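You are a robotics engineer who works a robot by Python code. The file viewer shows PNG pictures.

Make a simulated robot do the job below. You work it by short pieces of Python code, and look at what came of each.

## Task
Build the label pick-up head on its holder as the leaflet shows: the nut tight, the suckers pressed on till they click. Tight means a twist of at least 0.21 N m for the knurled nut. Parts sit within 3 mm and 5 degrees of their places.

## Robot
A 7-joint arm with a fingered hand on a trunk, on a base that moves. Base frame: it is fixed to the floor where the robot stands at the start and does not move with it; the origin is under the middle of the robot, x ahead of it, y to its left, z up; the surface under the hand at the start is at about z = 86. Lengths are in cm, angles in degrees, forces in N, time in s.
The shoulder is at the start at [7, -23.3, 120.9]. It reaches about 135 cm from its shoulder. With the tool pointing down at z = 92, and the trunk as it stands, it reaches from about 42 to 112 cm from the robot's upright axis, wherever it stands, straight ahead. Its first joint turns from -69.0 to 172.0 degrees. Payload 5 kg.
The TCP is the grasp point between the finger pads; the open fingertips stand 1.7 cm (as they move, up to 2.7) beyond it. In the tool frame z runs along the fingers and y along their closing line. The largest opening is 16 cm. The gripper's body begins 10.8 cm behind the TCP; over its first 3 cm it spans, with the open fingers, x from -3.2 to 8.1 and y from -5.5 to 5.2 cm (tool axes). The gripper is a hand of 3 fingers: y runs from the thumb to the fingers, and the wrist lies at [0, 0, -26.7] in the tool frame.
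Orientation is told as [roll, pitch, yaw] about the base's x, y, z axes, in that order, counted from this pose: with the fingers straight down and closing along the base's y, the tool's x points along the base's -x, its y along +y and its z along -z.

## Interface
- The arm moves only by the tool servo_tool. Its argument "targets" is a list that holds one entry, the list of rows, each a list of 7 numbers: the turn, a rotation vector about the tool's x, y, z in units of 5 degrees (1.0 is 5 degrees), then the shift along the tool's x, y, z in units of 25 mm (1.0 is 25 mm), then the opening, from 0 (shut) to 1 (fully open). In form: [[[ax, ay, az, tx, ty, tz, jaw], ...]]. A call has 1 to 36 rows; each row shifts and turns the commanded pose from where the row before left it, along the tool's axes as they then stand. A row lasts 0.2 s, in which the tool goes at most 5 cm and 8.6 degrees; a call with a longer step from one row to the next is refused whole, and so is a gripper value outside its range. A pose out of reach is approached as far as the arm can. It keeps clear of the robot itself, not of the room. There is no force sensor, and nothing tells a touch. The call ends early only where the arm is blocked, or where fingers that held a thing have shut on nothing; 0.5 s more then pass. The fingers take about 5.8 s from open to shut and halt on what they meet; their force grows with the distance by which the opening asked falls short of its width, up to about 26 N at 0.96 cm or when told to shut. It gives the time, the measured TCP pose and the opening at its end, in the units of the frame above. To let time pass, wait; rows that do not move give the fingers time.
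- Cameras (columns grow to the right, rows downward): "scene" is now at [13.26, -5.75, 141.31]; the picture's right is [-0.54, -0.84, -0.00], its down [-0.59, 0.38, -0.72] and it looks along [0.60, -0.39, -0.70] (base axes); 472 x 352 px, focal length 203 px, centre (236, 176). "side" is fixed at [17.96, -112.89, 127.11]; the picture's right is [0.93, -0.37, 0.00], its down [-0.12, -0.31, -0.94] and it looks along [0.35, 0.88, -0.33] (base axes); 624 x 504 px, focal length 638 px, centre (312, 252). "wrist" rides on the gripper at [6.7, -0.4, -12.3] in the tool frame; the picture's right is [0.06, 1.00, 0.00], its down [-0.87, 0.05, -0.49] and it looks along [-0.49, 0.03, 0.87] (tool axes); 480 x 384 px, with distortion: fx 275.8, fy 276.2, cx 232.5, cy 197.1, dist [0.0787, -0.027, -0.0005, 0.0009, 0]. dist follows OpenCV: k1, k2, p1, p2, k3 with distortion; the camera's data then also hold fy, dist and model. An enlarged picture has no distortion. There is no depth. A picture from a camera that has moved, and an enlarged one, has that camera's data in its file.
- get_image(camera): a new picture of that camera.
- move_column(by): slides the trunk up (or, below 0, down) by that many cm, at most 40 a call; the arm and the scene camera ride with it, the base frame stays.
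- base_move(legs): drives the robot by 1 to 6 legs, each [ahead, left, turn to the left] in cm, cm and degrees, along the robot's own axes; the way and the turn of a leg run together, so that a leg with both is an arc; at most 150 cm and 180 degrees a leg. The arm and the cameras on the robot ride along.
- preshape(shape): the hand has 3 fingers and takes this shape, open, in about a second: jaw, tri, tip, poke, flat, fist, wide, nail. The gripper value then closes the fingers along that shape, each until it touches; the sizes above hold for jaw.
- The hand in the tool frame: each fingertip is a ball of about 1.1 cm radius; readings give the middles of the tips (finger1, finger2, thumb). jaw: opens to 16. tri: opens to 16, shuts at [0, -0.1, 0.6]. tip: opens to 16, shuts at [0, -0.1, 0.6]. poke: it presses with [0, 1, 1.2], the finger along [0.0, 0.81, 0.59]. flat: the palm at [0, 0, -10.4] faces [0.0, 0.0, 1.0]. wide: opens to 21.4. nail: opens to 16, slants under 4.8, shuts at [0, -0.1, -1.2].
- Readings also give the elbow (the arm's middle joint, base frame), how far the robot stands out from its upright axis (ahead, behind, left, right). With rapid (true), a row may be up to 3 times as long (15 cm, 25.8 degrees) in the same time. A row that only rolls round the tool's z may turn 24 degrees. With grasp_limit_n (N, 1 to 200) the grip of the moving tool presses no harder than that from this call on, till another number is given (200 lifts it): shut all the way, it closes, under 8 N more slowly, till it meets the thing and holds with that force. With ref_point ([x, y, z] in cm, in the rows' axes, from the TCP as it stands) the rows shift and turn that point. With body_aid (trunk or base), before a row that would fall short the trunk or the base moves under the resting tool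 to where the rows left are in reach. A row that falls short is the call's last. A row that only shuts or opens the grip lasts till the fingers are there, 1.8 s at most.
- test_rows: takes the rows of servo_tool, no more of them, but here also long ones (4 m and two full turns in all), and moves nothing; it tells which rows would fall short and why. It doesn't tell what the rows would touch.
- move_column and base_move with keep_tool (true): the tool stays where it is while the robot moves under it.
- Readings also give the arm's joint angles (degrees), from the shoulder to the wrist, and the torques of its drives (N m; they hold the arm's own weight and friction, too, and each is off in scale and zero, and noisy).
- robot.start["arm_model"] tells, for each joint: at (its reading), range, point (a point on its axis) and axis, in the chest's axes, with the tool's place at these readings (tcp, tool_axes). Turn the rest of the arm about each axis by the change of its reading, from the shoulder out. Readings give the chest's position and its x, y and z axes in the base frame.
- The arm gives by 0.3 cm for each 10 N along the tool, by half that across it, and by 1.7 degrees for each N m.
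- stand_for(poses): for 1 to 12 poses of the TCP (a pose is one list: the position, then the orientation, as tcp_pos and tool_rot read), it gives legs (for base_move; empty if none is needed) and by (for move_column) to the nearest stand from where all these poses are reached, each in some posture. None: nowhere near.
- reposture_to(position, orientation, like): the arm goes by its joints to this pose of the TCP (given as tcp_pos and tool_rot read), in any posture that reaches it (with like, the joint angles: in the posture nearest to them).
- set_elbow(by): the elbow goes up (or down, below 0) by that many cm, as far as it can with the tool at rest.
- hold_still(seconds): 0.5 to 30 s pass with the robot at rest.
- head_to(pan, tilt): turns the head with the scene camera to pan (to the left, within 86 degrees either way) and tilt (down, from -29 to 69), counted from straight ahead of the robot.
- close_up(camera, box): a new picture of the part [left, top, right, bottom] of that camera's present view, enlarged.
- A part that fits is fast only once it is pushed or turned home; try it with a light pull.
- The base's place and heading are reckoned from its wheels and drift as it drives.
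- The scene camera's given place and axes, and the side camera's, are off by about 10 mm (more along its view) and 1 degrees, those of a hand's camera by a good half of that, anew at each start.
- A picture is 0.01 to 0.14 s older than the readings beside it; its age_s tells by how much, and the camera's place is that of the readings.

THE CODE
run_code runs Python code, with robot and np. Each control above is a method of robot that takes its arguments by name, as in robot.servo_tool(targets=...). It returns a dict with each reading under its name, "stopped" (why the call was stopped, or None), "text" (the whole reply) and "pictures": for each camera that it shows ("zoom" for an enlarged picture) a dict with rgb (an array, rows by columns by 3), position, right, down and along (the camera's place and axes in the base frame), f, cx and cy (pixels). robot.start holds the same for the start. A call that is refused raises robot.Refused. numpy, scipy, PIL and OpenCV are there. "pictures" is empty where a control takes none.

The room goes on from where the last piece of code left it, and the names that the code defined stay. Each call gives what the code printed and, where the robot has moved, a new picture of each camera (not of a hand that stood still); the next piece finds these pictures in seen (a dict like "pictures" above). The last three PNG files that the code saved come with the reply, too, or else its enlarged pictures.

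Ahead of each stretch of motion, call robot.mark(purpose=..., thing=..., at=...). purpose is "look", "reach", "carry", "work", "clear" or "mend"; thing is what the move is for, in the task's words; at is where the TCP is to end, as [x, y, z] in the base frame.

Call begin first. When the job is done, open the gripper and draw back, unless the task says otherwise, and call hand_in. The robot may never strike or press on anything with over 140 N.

Request:
begin()

```text
The code runs in /workdir/runs/start0.
t: 0.0
tcp_pos: [62.86, -49.66, 112.68]
tool_rot: [0.1, 0.0, 0.0]
finger_gap: 15.98
shape: jaw
fingertips: [[1.53, 8.98, 0.74], [-1.52, 9.02, 0.69], [-0.05, -9.14, 0.47]]
joint angles: [-16.1, 134.1, 17.9, 112.7, -67.7, 36.4, 43.7]
joint torques: [24.91, 43.58, 18.41, -14.47, 0.0, -0.02, -0.05]
elbow: [21.53, -62.83, 158.4]
trunk travel left (down, up): [-59.9, 34.1]
robot x, y, heading: [0.29, 0.07, 0.2]
stands out: [69.3, 28.0, 28.0, 73.7]
chest position: [0.33, -0.55, 120.88]
chest axes: [[1.0, 0.0, -0.003], [0.0, 1.0, 0.0051], [0.003, -0.0051, 1.0]]
head pan, tilt: [-32.7, 43.9]
at 0 s; pictures: scene, wrist, side
```

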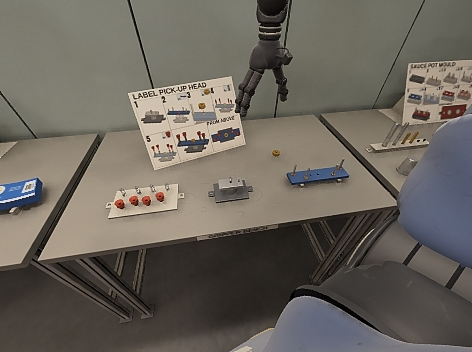

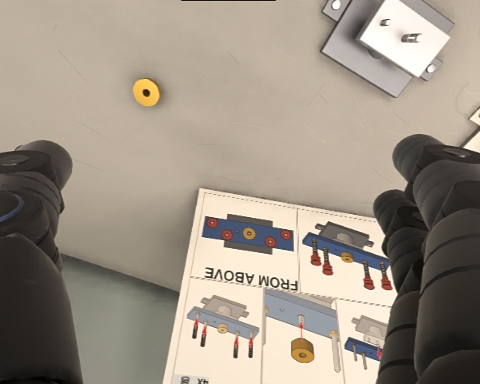

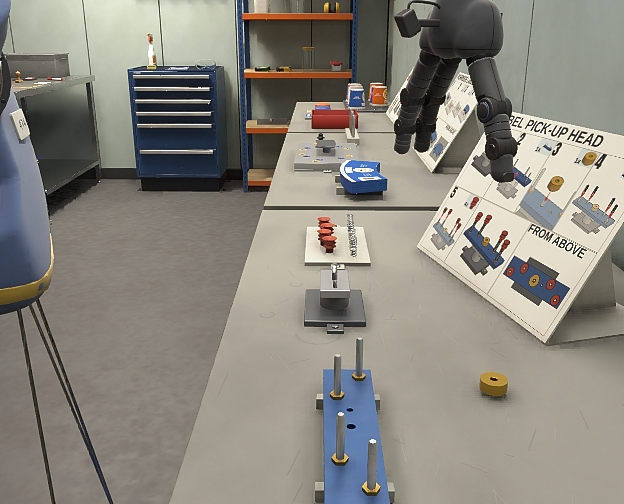

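```python
from PIL import Image
import cv2
def cu(cam, box, name):
    r = robot.close_up(camera=cam, box=box)
    p = r['pictures']['zoom']
    Image.fromarray(p['rgb']).save(name)
    return p
p=cu('scene',[125,70,255,175],'a.png')
print(p['rgb'].shape, {k:v for k,v in p.items() if k!='rgb'})
p=cu('side',[410,100,624,350],'b.png')
p=cu('wrist',[160,180,400,384],'c.png')
print(robot.start.keys())
print(robot.start['arm_model'])
print(robot.start['text'])
```

```text
(352, 472, 3) {'position': array([ 13.26,  -5.75, 141.31]), 'right': array([-0.5402, -0.8415, -0.0027]), 'down': array([-0.5852,  0.378 , -0.7174]), 'along': array([ 0.6047, -0.386 , -0.6967]), 'f': 681.7, 'cx': 390.2, 'cy': 355.4, 'age_s': 0.04}
dict_keys(['stopped', 'text', 't', 'tcp_pos', 'tool_rot', 'finger_gap', 'shape', 'fingertips', 'joint angles', 'joint torques', 'elbow', 'trunk travel left (down, up)', 'robot x, y, heading', 'stands out', 'chest position', 'chest axes', 'head pan, tilt', 'pictures', 'arm_model'])
{'at': [-16.1, 134.11, 17.91, 112.69, -67.7, 36.42, 43.66], 'range': [[-66.0, 170.0], [-23.0, 147.0], [-147.0, 147.0], [2.0, 144.0], [-84.0, 84.0], [-115.0, 115.0], [-172.0, 172.0]], 'point': [[6.64, -13.92, 0.14], [6.64, -22.71, 0.19], [9.86, -34.75, 11.53], [21.04, -62.04, 37.79], [58.18, -44.15, 27.1], [62.08, -48.27, 19.57], [62.11, -48.32, 14.07]], 'axis': [[0.0, -1.0, 0.0051], [-0.9616, 0.0014, 0.2744], [0.191, -0.7146, 0.6729], [-0.1082, 0.666, 0.738], [0.5525, -0.5769, 0.6016], [0.7236, 0.6903, -0.0026], [0.0049, -0.009, -0.9999]], 'slides': [False, False, False, False, False, False, False], 'tcp': [62.21, -48.51, -7.1], 'tool_axes': [[-1.0, 0.0001, -0.0049], [0.0001, 1.0, -0.009], [0.0049, -0.009, -0.9999]]}
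t: 0.0
tcp_pos: [62.86, -49.66, 112.68]
tool_rot: [0.1, 0.0, 0.0]
finger_gap: 15.98
shape: jaw
fingertips: [[1.53, 8.98, 0.74], [-1.52, 9.02, 0.69], [-0.05, -9.14, 0.47]]
joint angles: [-16.1, 134.1, 17.9, 112.7, -67.7, 36.4, 43.7]
joint torques: [24.91, 43.58, 18.41, -14.47, 0.0, -0.02, -0.05]
elbow: [21.53, -62.83, 158.4]
trunk travel left (down, up): [-59.9, 34.1]
robot x, y, heading: [0.29, 0.07, 0.2]
stands out: [69.3, 28.0, 28.0, 73.7]
chest position: [0.33, -0.55, 120.88]
chest axes: [[1.0, 0.0, -0.003], [0.0, 1.0, 0.0051], [0.003, -0.0051, 1.0]]
head pan, tilt: [-32.7, 43.9]
at 0 s; pictures: a.png, b.png, c.png
```

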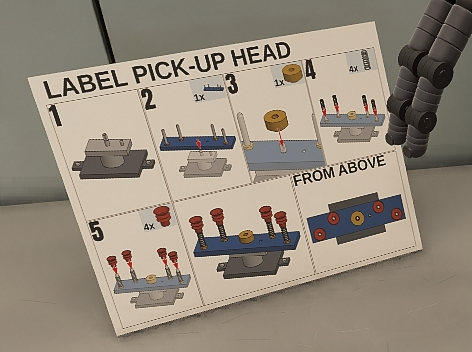

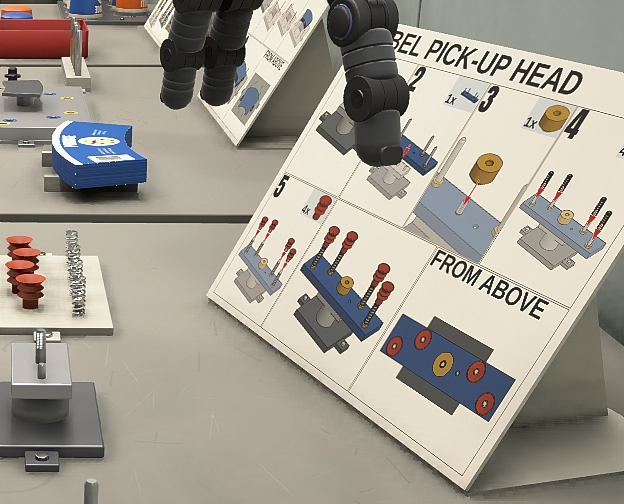

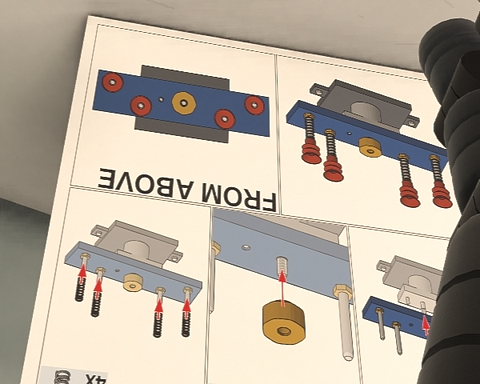

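```python
def cuz(cam, box, name, s=2):
    r = robot.close_up(camera=cam, box=box)
    p = r['pictures']['zoom']
    im=Image.fromarray(p['rgb'])
    im=im.resize((im.width*s,im.height*s),Image.BICUBIC)
    im.save(name)
    return p
cuz('scene',[130,85,200,135],'a.png')
cuz('scene',[180,78,245,126],'b.png')
cuz('scene',[140,120,215,172],'c.png')
```

```text
at 0 s; pictures: a.png, b.png, c.png
```

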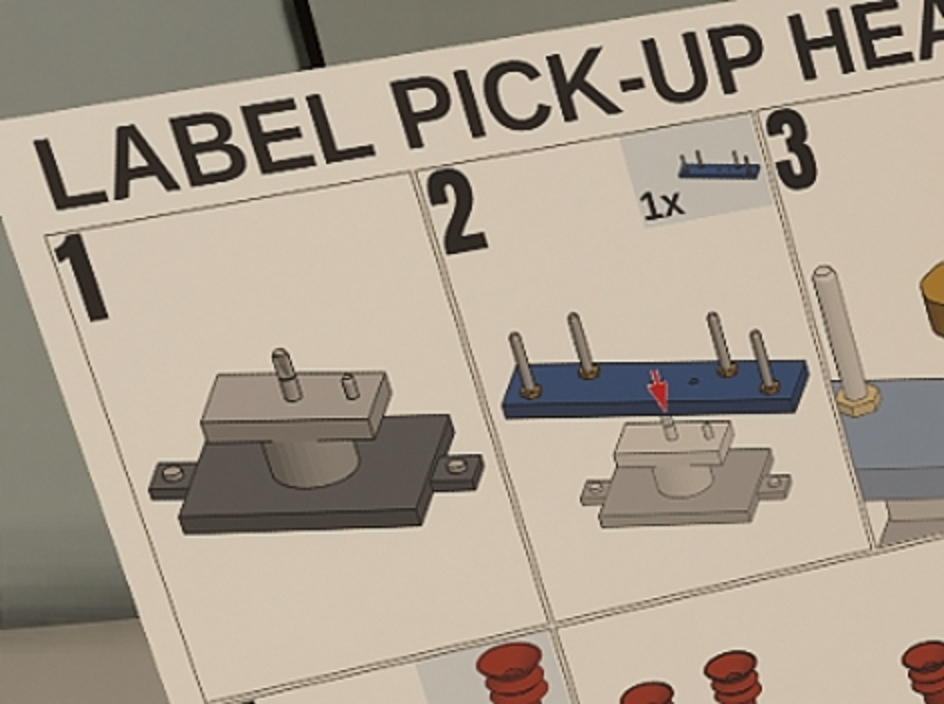

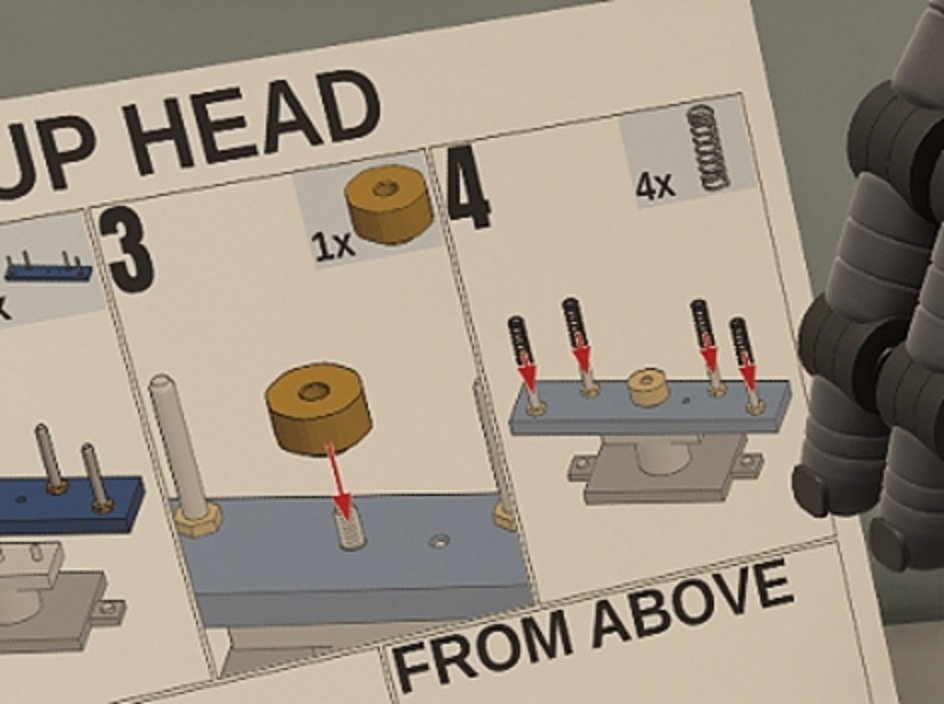

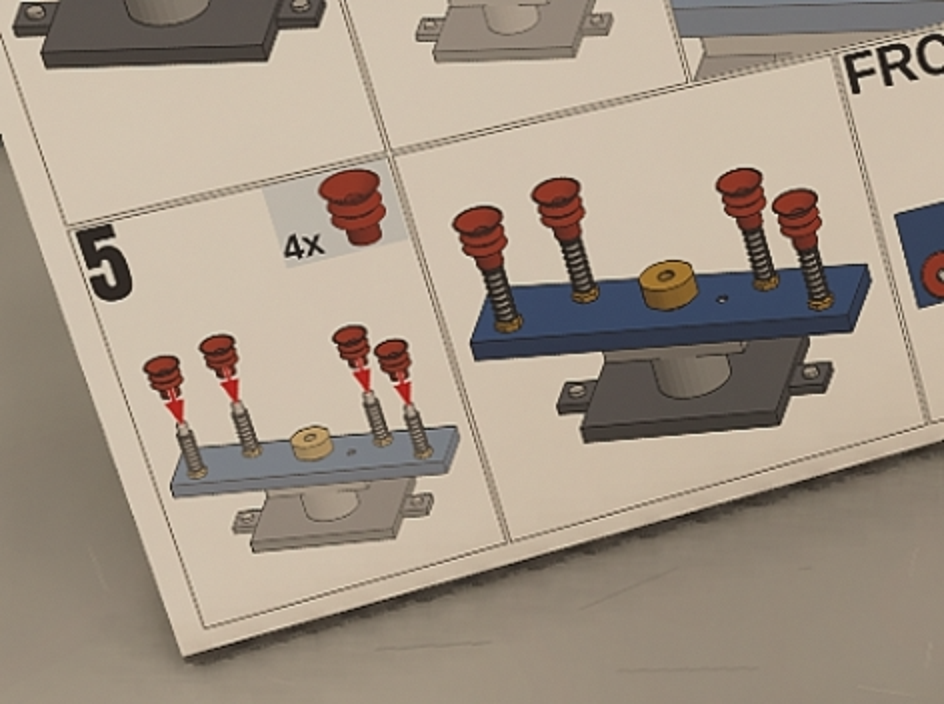

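```python
S_tray=cuz('scene',[102,170,188,230],'a.png')
S_hold=cuz('scene',[192,160,270,218],'b.png')
S_bar=cuz('scene',[268,140,356,202],'c.png')
```

```text
at 0 s; pictures: a.png, b.png, c.png
```

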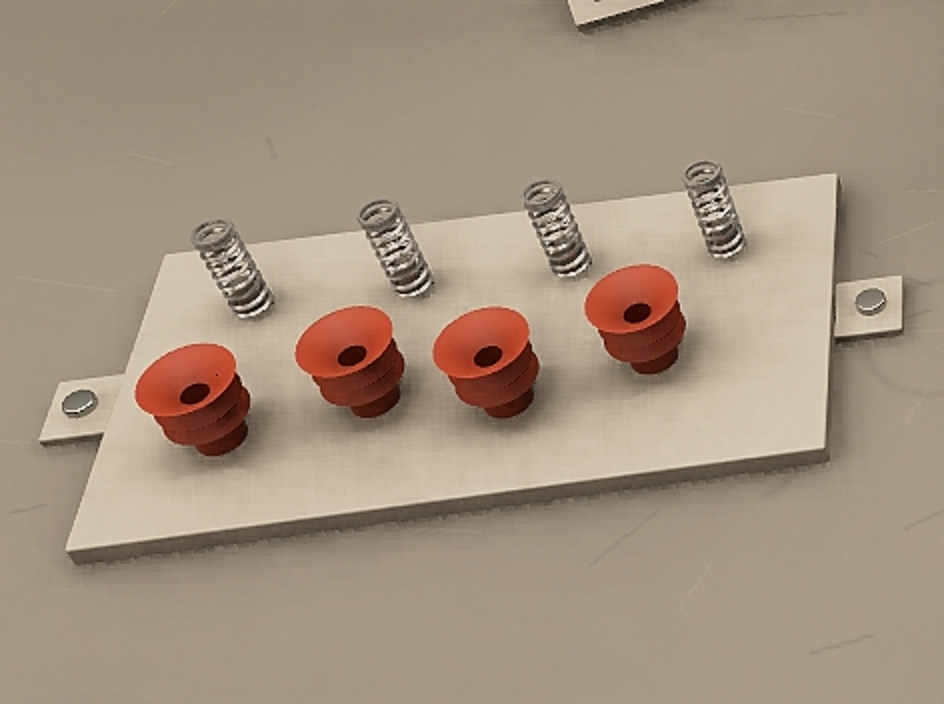

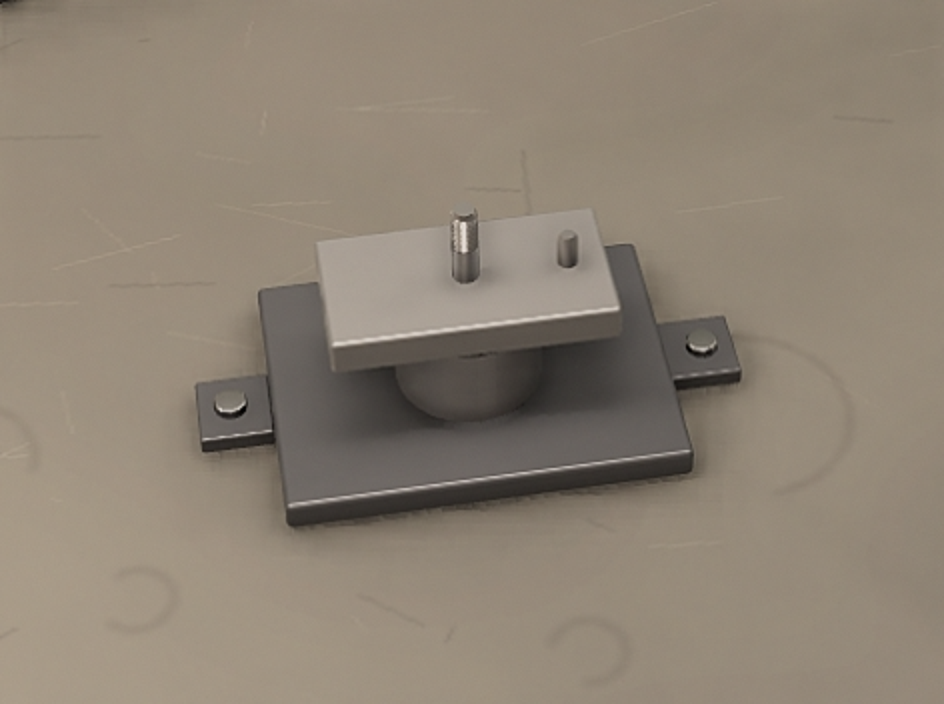

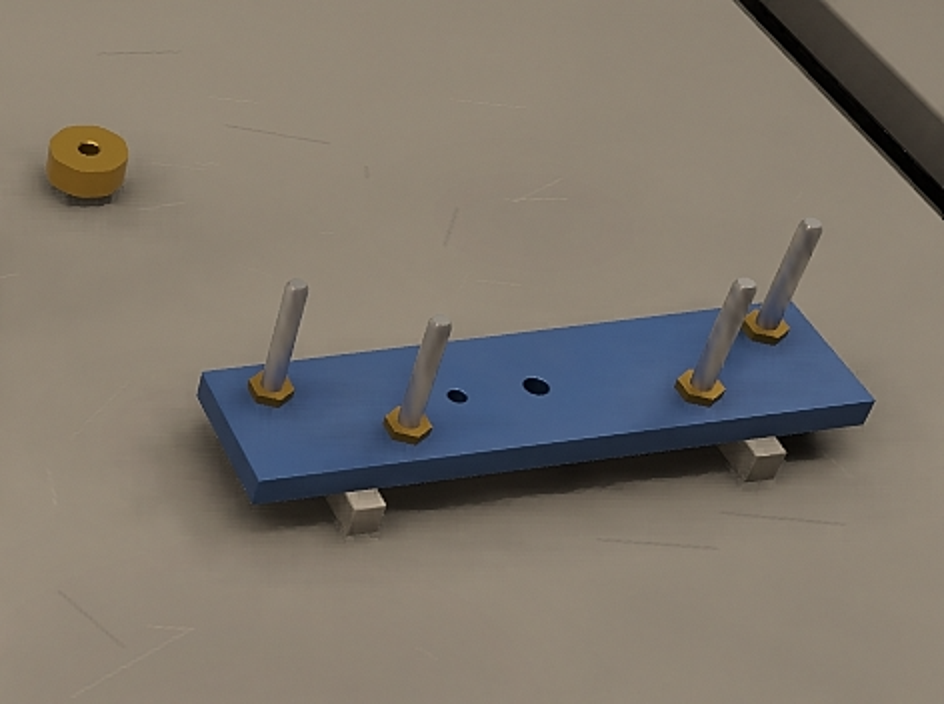

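```python
D_tray=cuz('side',[286,196,390,280],'a.png')
D_hold=cuz('side',[284,254,388,338],'b.png')
D_bar=cuz('side',[250,330,465,504],'c.png')
```

```text
at 0 s; pictures: a.png, b.png, c.png
```

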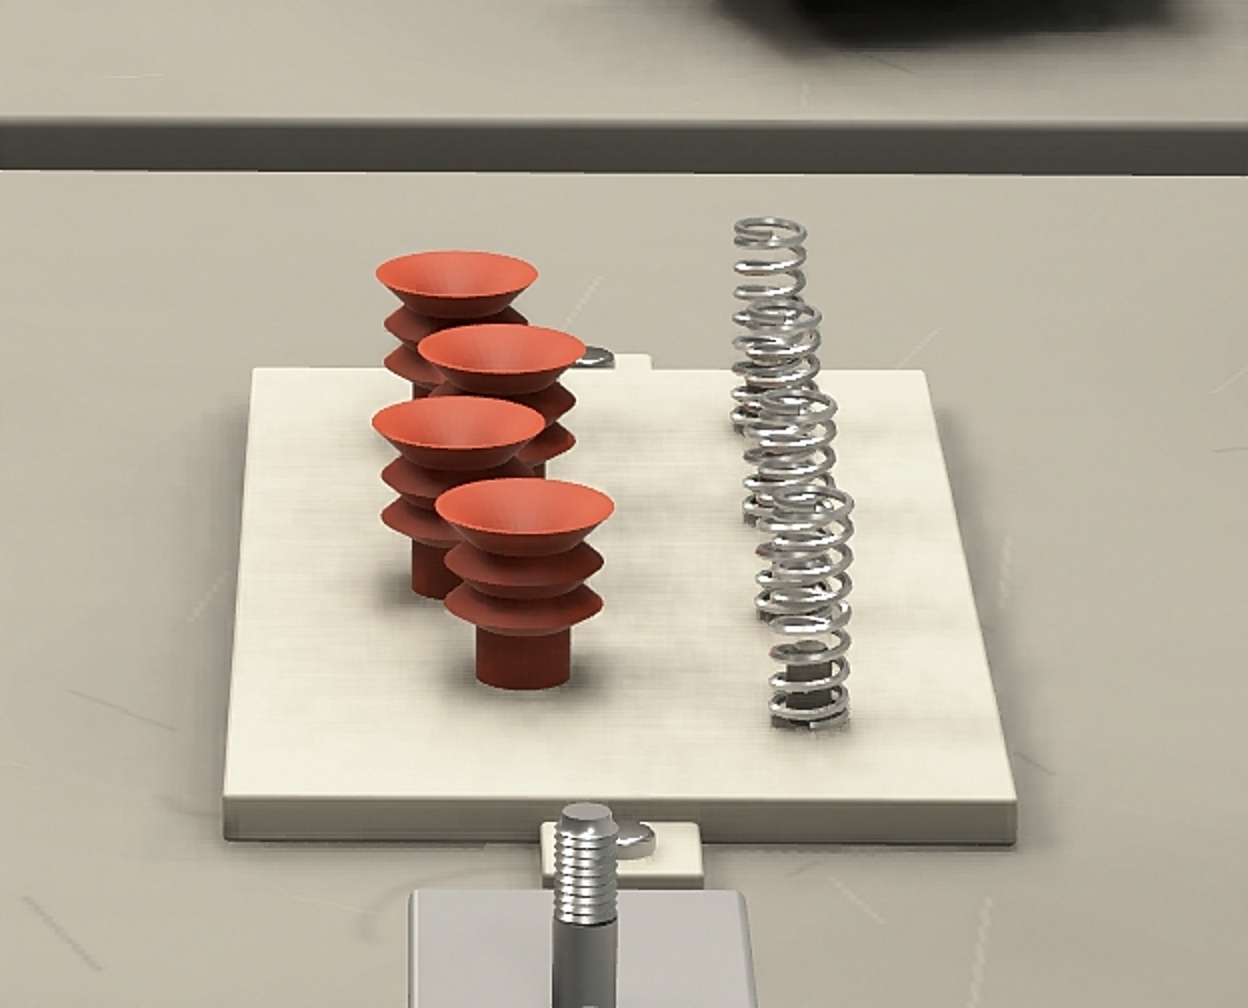

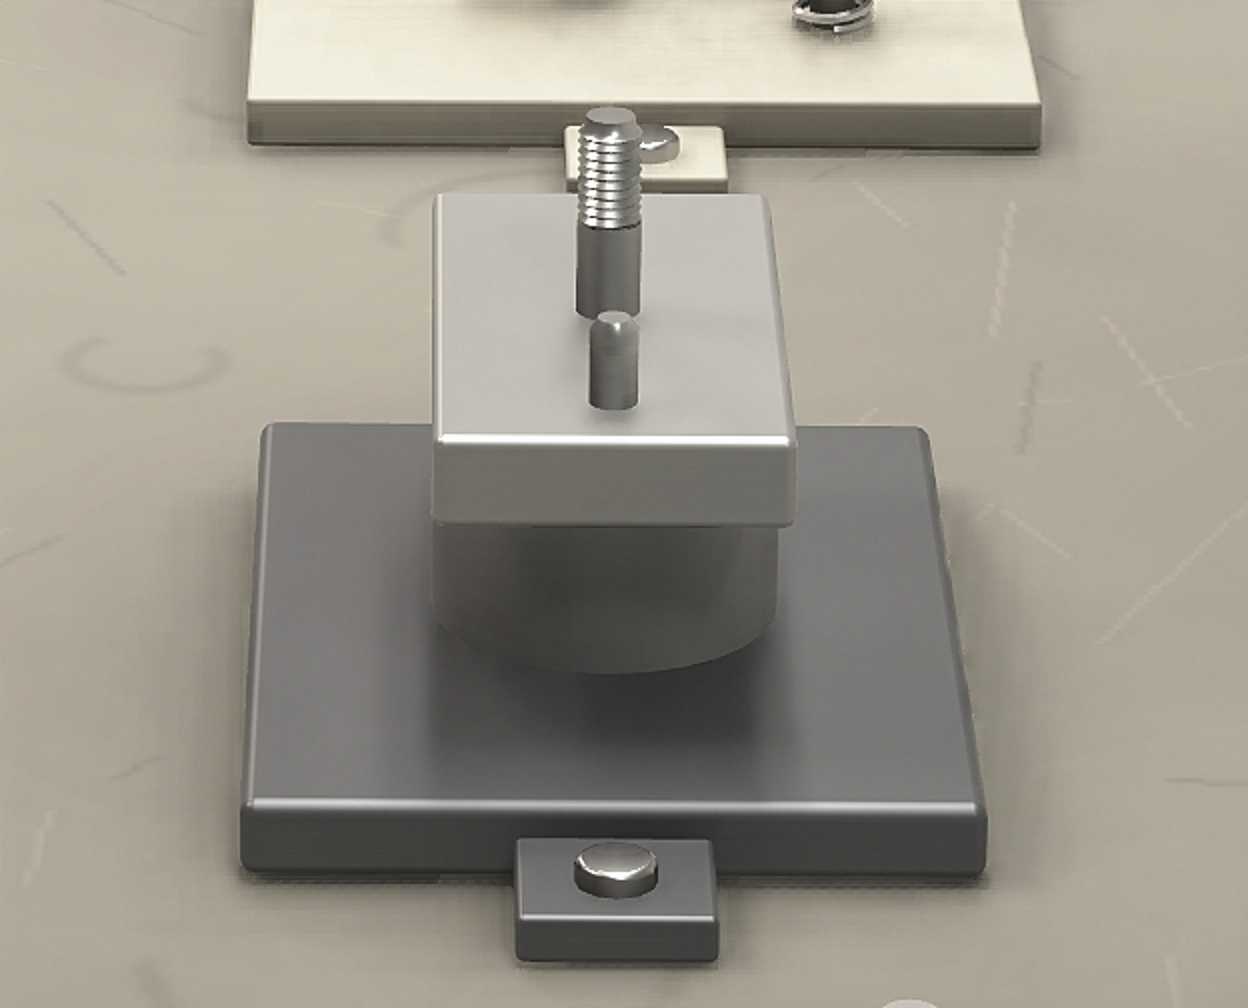

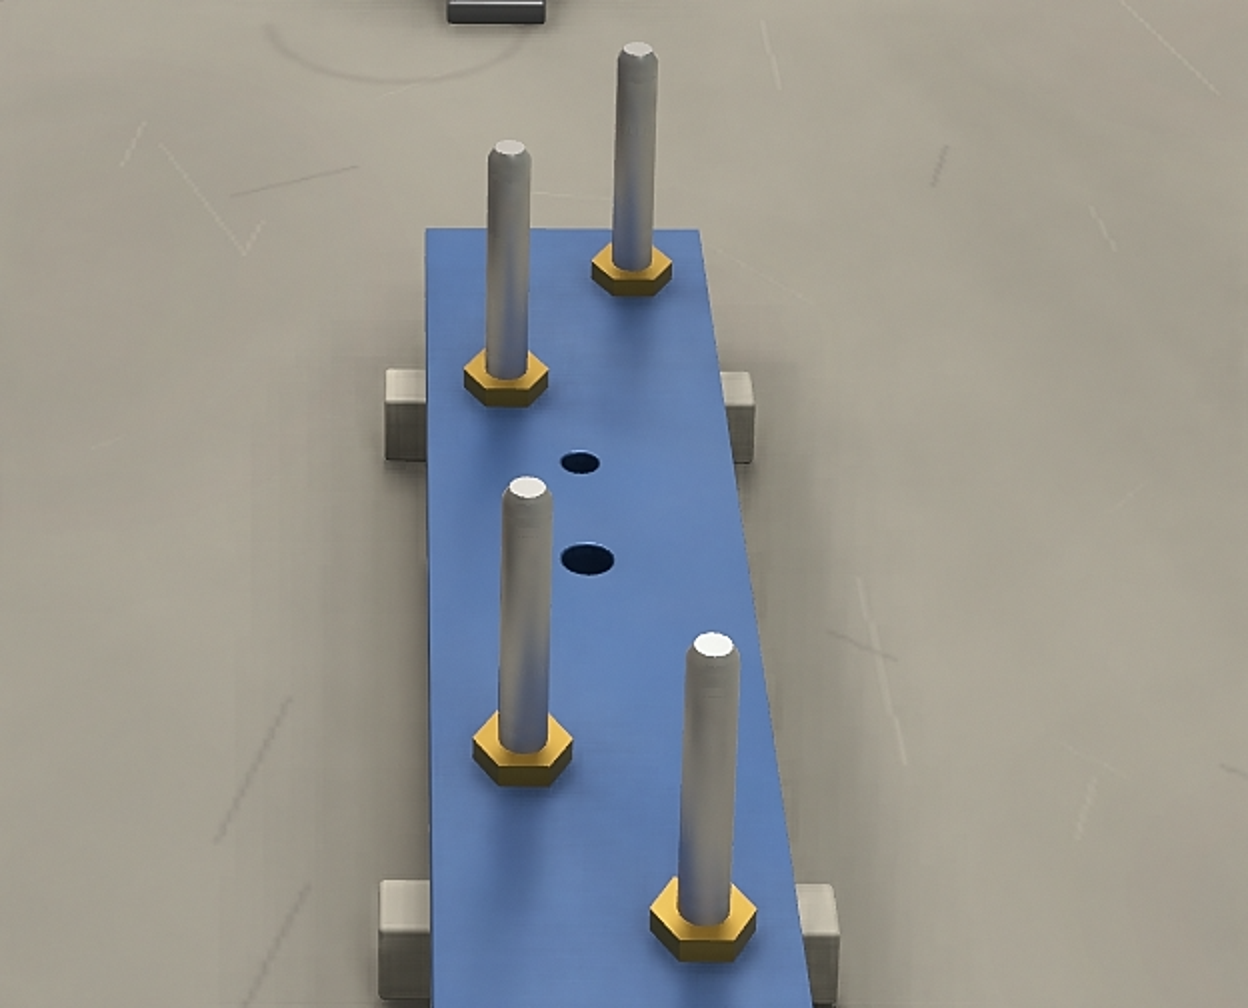

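```python
W0_hold=cuz('wrist',[310,0,460,120],'a.png')
W0_nut=cuz('wrist',[106,60,186,124],'b.png')
D_nut=cuz('side',[442,342,546,426],'c.png')
for p in (W0_hold,W0_nut,robot.start['pictures']['wrist'],robot.start['pictures']['side'],robot.start['pictures']['scene']):
    print({k:v for k,v in p.items() if k!='rgb'})
```

```text
{'position': array([ 56.29, -50.1 , 125.1 ]), 'right': array([-0.0622,  0.9981,  0.0014]), 'down': array([0.8696, 0.0536, 0.4908]), 'along': array([ 0.4898,  0.0318, -0.8713]), 'f': 911.3, 'cx': -243.5, 'cy': 627.4, 'age_s': 0.016}
{'position': array([ 56.29, -50.1 , 125.1 ]), 'right': array([-0.0622,  0.9981,  0.0014]), 'down': array([0.8696, 0.0536, 0.4908]), 'along': array([ 0.4898,  0.0318, -0.8713]), 'f': 1685.6, 'cx': 759.2, 'cy': 821.3, 'age_s': 0.016}
{'position': array([ 56.29, -50.1 , 125.1 ]), 'right': array([-0.0622,  0.9981,  0.0014]), 'down': array([0.8696, 0.0536, 0.4908]), 'along': array([ 0.4898,  0.0318, -0.8713]), 'f': 275.8, 'cx': 232.5, 'cy': 197.1, 'fy': 276.2, 'dist': array([ 0.0787, -0.027 , -0.0005,  0.0009,  0.    ]), 'model': 'radial', 'age_s': 0.016}
{'position': array([  17.96, -112.89,  127.11]), 'right': array([ 0.9279, -0.3729,  0.    ]), 'down': array([-0.1233, -0.3068, -0.9437]), 'along': array([ 0.3519,  0.8757, -0.3307]), 'f': 637.6, 'cx': 312.0, 'cy': 252.0, 'age_s': 0.07}
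{'position': array([ 13.26,  -5.75, 141.31]), 'right': array([-0.5402, -0.8415, -0.0027]), 'down': array([-0.5852,  0.378 , -0.7174]), 'along': array([ 0.6047, -0.386 , -0.6967]), 'f': 203.3, 'cx': 236.0, 'cy': 176.0, 'age_s': 0.04}
at 0 s; pictures: a.png, b.png, c.png
```

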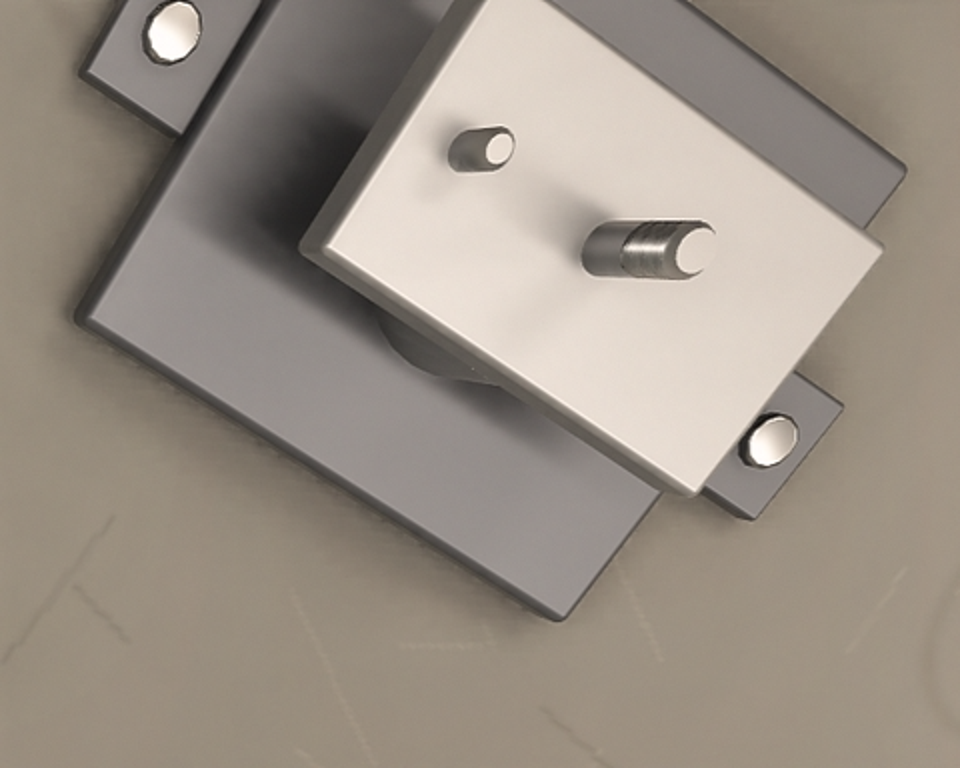

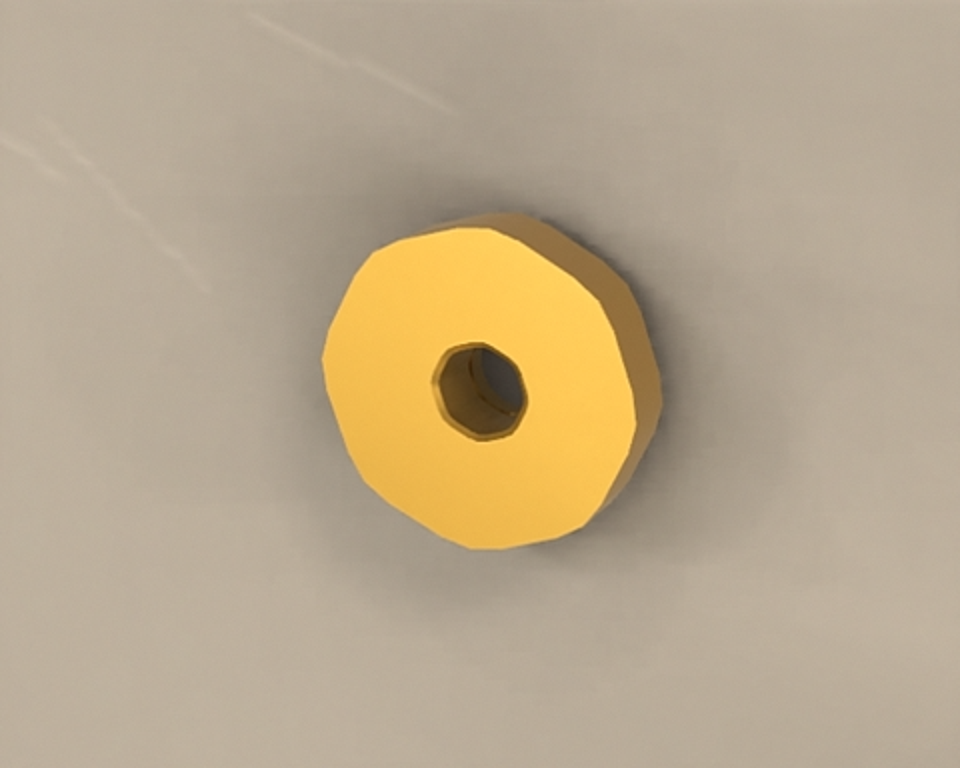

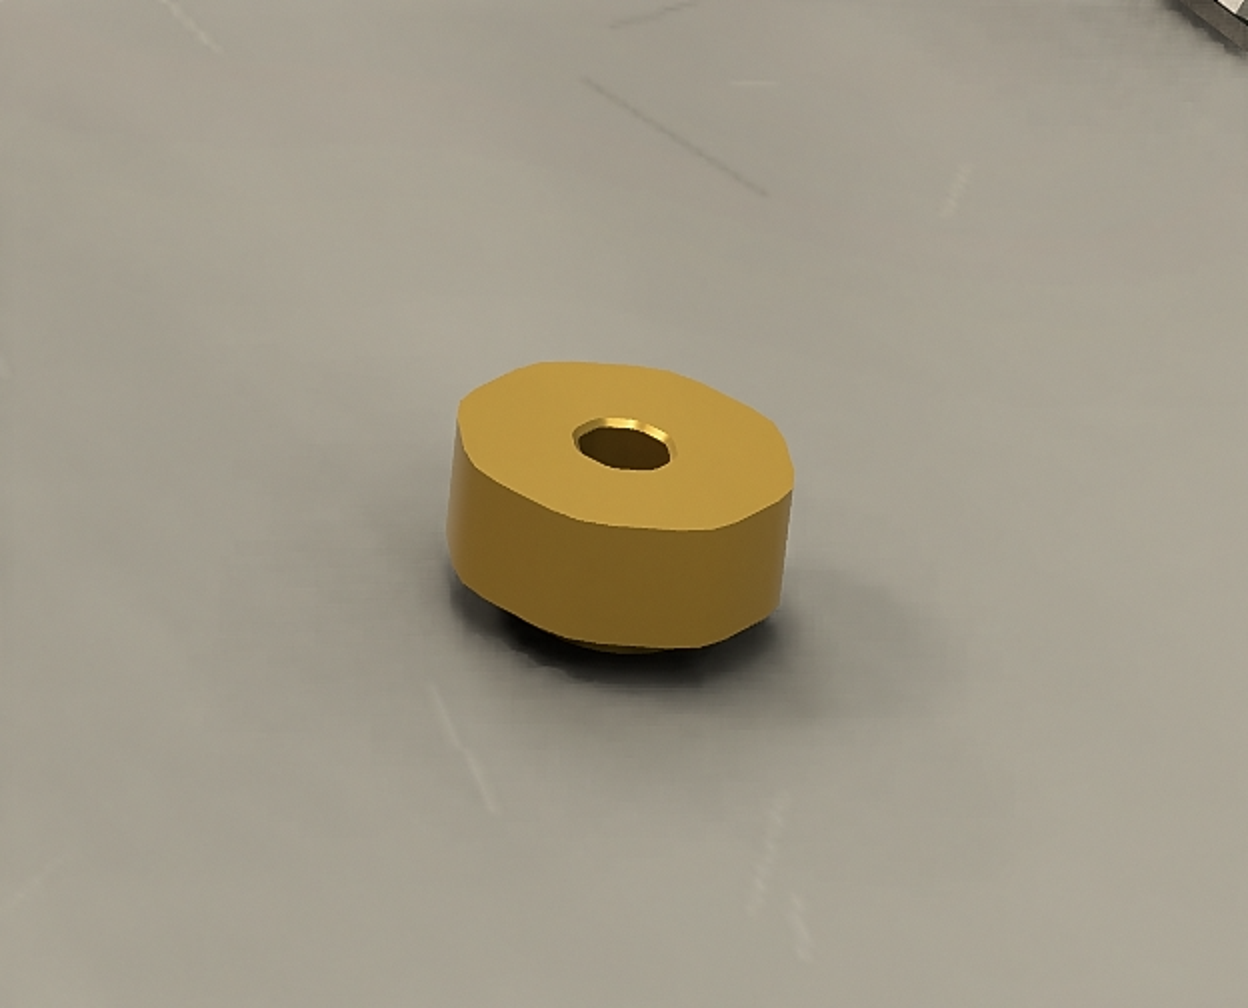

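```python
from scipy.spatial.transform import Rotation as Rot
from scipy.optimize import least_squares
np.set_printoptions(precision=3,suppress=True,linewidth=160)
OBS=[]
def camd(p): return {k:(np.array(v) if k in('position','right','down','along') else v) for k,v in p.items() if k!='rgb'}
def add(cam,p,s=2,sig=1.5,**pts):
    for n,uv in pts.items(): OBS.append((cam,camd(p),n,np.array(uv,float)/s,sig/s))
add('scene',S_hold,stud=(464,214),pin=(568,234),scR=(702,340),scL=(231,401))
add('scene',S_hold,sig=3,hBL=(316,242),hBR=(594,208),hFR=(622,308),hFL=(331,346))
add('side',D_hold,sig=2,stud=(610,116),pin=(614,317),scR=(616,860))
add('side',D_hold,sig=5,hFL=(433,194),hBL=(769,195),hFR=(433,439),hBR=(797,441))
add('wrist',W0_hold,sig=2,stud=(696,249),pin=(499,147),scR=(174,30),scL=(773,439))
add('wrist',W0_hold,sig=5,hBR=(322,252),hBL=(697,492),hFL=(885,248))
add('scene',S_bar,nut=(89,148),P1=(296,284),P2=(440,321),P3=(744,283),P4=(812,223),hs=(457,396),hb=(536,386),bBL=(202,373),bFL=(257,482))
add('side',D_bar,P1=(638,48),P2=(510,147),P3=(527,487),P4=(713,644),hs=(580,462),hb=(587,558),bBL=(699,230),bFL=(426,229))
add('side',D_nut,sig=3,nut=(625,444)); add('wrist',W0_nut,sig=3,nut=(480,391))
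add('scene',S_tray,K1=(186,380),K2=(344,342),K3=(481,343),K4=(631,299),F1=(212,234),F2=(378,213),F3=(542,194),F4=(702,174),tBL=(166,254),tBR=(836,174),tFR=(826,447),tFL=(66,549))
add('side',D_tray,sig=2.5,K1=(457,273),K2=(502,348),K3=(458,422),K4=(524,506),F1=(770,230),F2=(784,315),F3=(799,404),F4=(814,500),tBL=(924,371),tBR=(1016,800),tFR=(224,796),tFL=(253,368))
CAL={'scene':np.zeros(6),'side':np.zeros(6),'wrist':np.zeros(6)}
def campose(cam,p,cal=None):
    c=(cal or CAL)[cam]
    R=np.array([p['right'],p['down'],p['along']]).T
    U,_,Vt=np.linalg.svd(R); R=U@Vt
    return np.array(p['position'])+R@c[:3], R@Rot.from_rotvec(np.radians(c[3:6])).as_matrix()
def proj(cam,p,X,cal=None):
    o,R=campose(cam,p,cal); q=(np.array(X)-o)@R
    return np.stack([p['cx']+p['f']*q[...,0]/q[...,2],p['cy']+p['f']*q[...,1]/q[...,2]],-1)
def ray(cam,p,uv,cal=None):
    o,R=campose(cam,p,cal); d=R@np.array([(uv[0]-p['cx'])/p['f'],(uv[1]-p['cy'])/p['f'],1]); return o,d/np.linalg.norm(d)
def tri(rays):
    A=np.zeros((3,3));b=np.zeros(3)
    for o,d in rays:
        M=np.eye(3)-np.outer(d,d);A+=M;b+=M@o
    X=np.linalg.solve(A,b)
    return X,[float(np.linalg.norm(np.cross(X-o,d))) for o,d in rays]
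def onz(cam,p,uv,z,s=2):
    o,d=ray(cam,p,np.array(uv)/s); return o+d*(z-o[2])/d[2]
LEVEL=[['P1','P2','P3','P4'],['hs','hb','bBL','bFL'],['K1','K2','K3','K4'],['F1','F2','F3','F4'],['tBL','tBR','tFR','tFL'],['hBL','hBR','hFR','hFL'],['scR','scL']]
PT={}
def BA(extra=None,verbose=True):
    global CAL,PT
    names=sorted({o[2] for o in OBS if sum(1 for q in OBS if q[2]==o[2])>1})
    X0=[tri([ray(c,p,uv) for c,p,n,uv,s in OBS if n==m])[0] for m in names]
    cams=['scene','side','wrist']
    def un(x):
        return {c:x[6*i:6*i+6] for i,c in enumerate(cams)},{n:x[18+3*i:21+3*i] for i,n in enumerate(names)}
    def res(x):
        cal,P=un(x); r=[]
        for c,p,n,uv,s in OBS:
            if n in P: r+=list((proj(c,p,P[n],cal)-uv)/s)
        for c in cams:
            k=0.6 if c=='wrist' else 1
            r+=list(cal[c]/(k*np.array([.6,.6,1.,.6,.6,.6])))
        for g in LEVEL:
            z=np.array([P[n][2] for n in g if n in P]); r+=list((z-z.mean())/0.02)
        if extra: r+=list(extra(cal,P))
        return np.array(r)
    s=least_squares(res,np.concatenate([CAL[c] for c in cams]+X0))
    CAL,PT=un(s.x)
    if verbose:
        sd=np.sqrt(np.diag(np.linalg.inv(s.jac.T@s.jac))); sc,sp=un(sd)
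        print('chi2',2*s.cost,len(s.fun)-len(s.x))
        for c in cams: print(c,CAL[c],sc[c])
        for n in names: print(n,PT[n],sp[n],[round(float(np.linalg.norm(proj(c,p,PT[n])-uv)/sg),1) for c,p,m,uv,sg in OBS if m==n])
BA()
```

```text
chi2 21.499730115478112 69
scene [ 0.663 -0.186 -0.771  0.46   0.33   0.369] [0.417 0.416 0.666 0.225 0.227 0.178]
side [-0.038  0.468  0.5    0.022  0.796  0.22 ] [0.414 0.412 0.742 0.105 0.238 0.183]
wrist [ 0.167  0.181  0.081 -0.116  0.317 -0.091] [0.309 0.303 0.408 0.273 0.263 0.236]
F1 [74.224  1.15  90.242] [0.524 0.647 0.492] [0.2, 0.2]
F2 [72.249 -3.455 90.239] [0.501 0.602 0.492] [0.2, 0.4]
F3 [70.25  -8.063 90.24 ] [0.479 0.56  0.492] [0.3, 0.2]
F4 [ 68.267 -12.642  90.244] [0.458 0.521 0.492] [0.1, 0.3]
K1 [69.23   3.132 89.498] [0.501 0.658 0.496] [0.1, 0.2]
K2 [68.145 -1.197 89.497] [0.484 0.617 0.496] [0.0, 0.0]
K3 [65.809 -4.682 89.496] [0.464 0.583 0.496] [0.1, 0.1]
K4 [65.013 -9.068 89.497] [0.451 0.544 0.496] [0.2, 0.2]
P1 [ 48.007 -55.087  93.604] [0.342 0.333 0.462] [0.4, 0.2]
P2 [ 44.024 -57.745  93.602] [0.34  0.336 0.462] [0.2, 0.1]
P3 [ 39.647 -67.819  93.602] [0.345 0.373 0.462] [0.7, 0.4]
P4 [ 40.427 -72.526  93.609] [0.348 0.397 0.463] [0.4, 0.1]
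bBL [ 50.123 -53.913  88.504] [0.348 0.335 0.494] [0.6, 0.2]
bFL [ 45.028 -51.682  88.495] [0.344 0.329 0.493] [0.8, 0.7]
hBL [ 59.225 -28.792  90.877] [0.389 0.402 0.48 ] [0.2, 0.8, 0.7]
hBR [ 55.963 -36.42   90.877] [0.37 0.36 0.48] [0.7, 0.1, 0.5]
hFL [ 55.296 -27.082  90.876] [0.379 0.407 0.48 ] [0.5, 0.7, 0.6]
hFR [ 51.963 -34.723  90.881] [0.364 0.367 0.48 ] [0.7, 0.4]
hb [ 43.007 -63.302  88.516] [0.344 0.355 0.494] [0.6, 0.4]
hs [ 44.201 -60.567  88.513] [0.343 0.346 0.494] [0.4, 0.3]
nut [ 63.186 -60.213  87.718] [0.389 0.362 0.508] [0.3, 0.0, 0.2]
pin [ 54.418 -34.501  92.017] [0.364 0.361 0.472] [0.4, 0.3, 0.2]
scL [ 58.47  -25.144  86.783] [0.394 0.425 0.507] [0.0, 0.0]
scR [ 52.751 -38.344  86.783] [0.363 0.351 0.506] [0.2, 0.1, 0.1]
stud [ 55.608 -31.714  93.462] [0.369 0.375 0.463] [1.6, 0.9, 0.2]
tBL [78.319  3.123 86.677] [0.558 0.675 0.516] [0.4, 0.2]
tBR [ 69.587 -16.99   86.668] [0.461 0.494 0.515] [0.4, 0.5]
tFL [67.399  7.864 86.678] [0.504 0.704 0.516] [0.7, 0.5]
tFR [ 58.626 -12.325  86.675] [0.418 0.512 0.514] [0.2, 0.1]
at 0 s; pictures: none, as the robot has not moved
```

```python
D_hand=cuz('side',[340,0,580,195],'a.png')
S_hand=cuz('scene',[200,25,335,125],'b.png')
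R0=np.diag([-1.,1,-1])
def Rrpy(rpy): return Rot.from_euler('xyz',rpy,degrees=True).as_matrix()@R0
def Ryaw(y): return Rrpy([0,0,y])
def rpy(R): return Rot.from_matrix(R@R0.T).as_euler('xyz',degrees=True)
def rowsof(poses,p0,Rs):
    rows=[];p=np.array(p0,float);R=Rs
    for q,Q,j in poses:
        rv=np.degrees(Rot.from_matrix(R.T@Q).as_rotvec())/5
        t=R.T@(np.array(q)-p)/2.5
        rows.append([*map(float,rv),*map(float,t),float(j)]);p=np.array(q,float);R=Q
    return rows
p0=np.array(robot.start['tcp_pos']);Rs=Rrpy(robot.start['tool_rot'])
for ya,yb in((66.5,-113.5),(-113.5,66.5)):
    ps=[([43,-63.3,100],Ryaw(ya),.6),([43,-63.3,89],Ryaw(ya),.6),([43,-63.3,100],Ryaw(ya),.6),([49,-47,100],Ryaw(-23.5),.6),([55.6,-31.7,100],Ryaw(yb),.6),([55.6,-31.7,92],Ryaw(yb),.6)]
    r=robot.test_rows(targets=[rowsof(ps,p0,Rs)]);print(r)
```

```text
{'stopped': None, 'text': 'would fall short: row 5, 6 (row 5: joint 7 at its end (1 is at the shoulder); short by 2.1 cm and 11.0 degrees; another posture of the arm reaches the last pose; with body_aid the robot looks for a place from which the rows are in reach)\nfingertips at the last pose, as now bent (base frame): [[64.4, -33.8, 91.6], [63.2, -36.6, 91.6], [47.1, -27.9, 91.8]]', 'would fall short': 'row 5, 6 (row 5: joint 7 at its end (1 is at the shoulder); short by 2.1 cm and 11.0 degrees; another posture of the arm reaches the last pose; with body_aid the robot looks for a place from which the rows are in reach)', 'fingertips at the last pose, as now bent (base frame)': [[64.4, -33.8, 91.6], [63.2, -36.6, 91.6], [47.1, -27.9, 91.8]], 'pictures': {}}
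{'stopped': None, 'text': 'every row is in reach\nfingertips at the last pose, as now bent (base frame): [[46.6, -29.4, 91.6], [47.8, -26.6, 91.6], [63.9, -35.3, 91.8]]', 'every row is in reach': '', 'fingertips at the last pose, as now bent (base frame)': [[46.6, -29.4, 91.6], [47.8, -26.6, 91.6], [63.9, -35.3, 91.8]], 'pictures': {}}
at 0 s; pictures: scene, wrist, side, a.png, b.png
```

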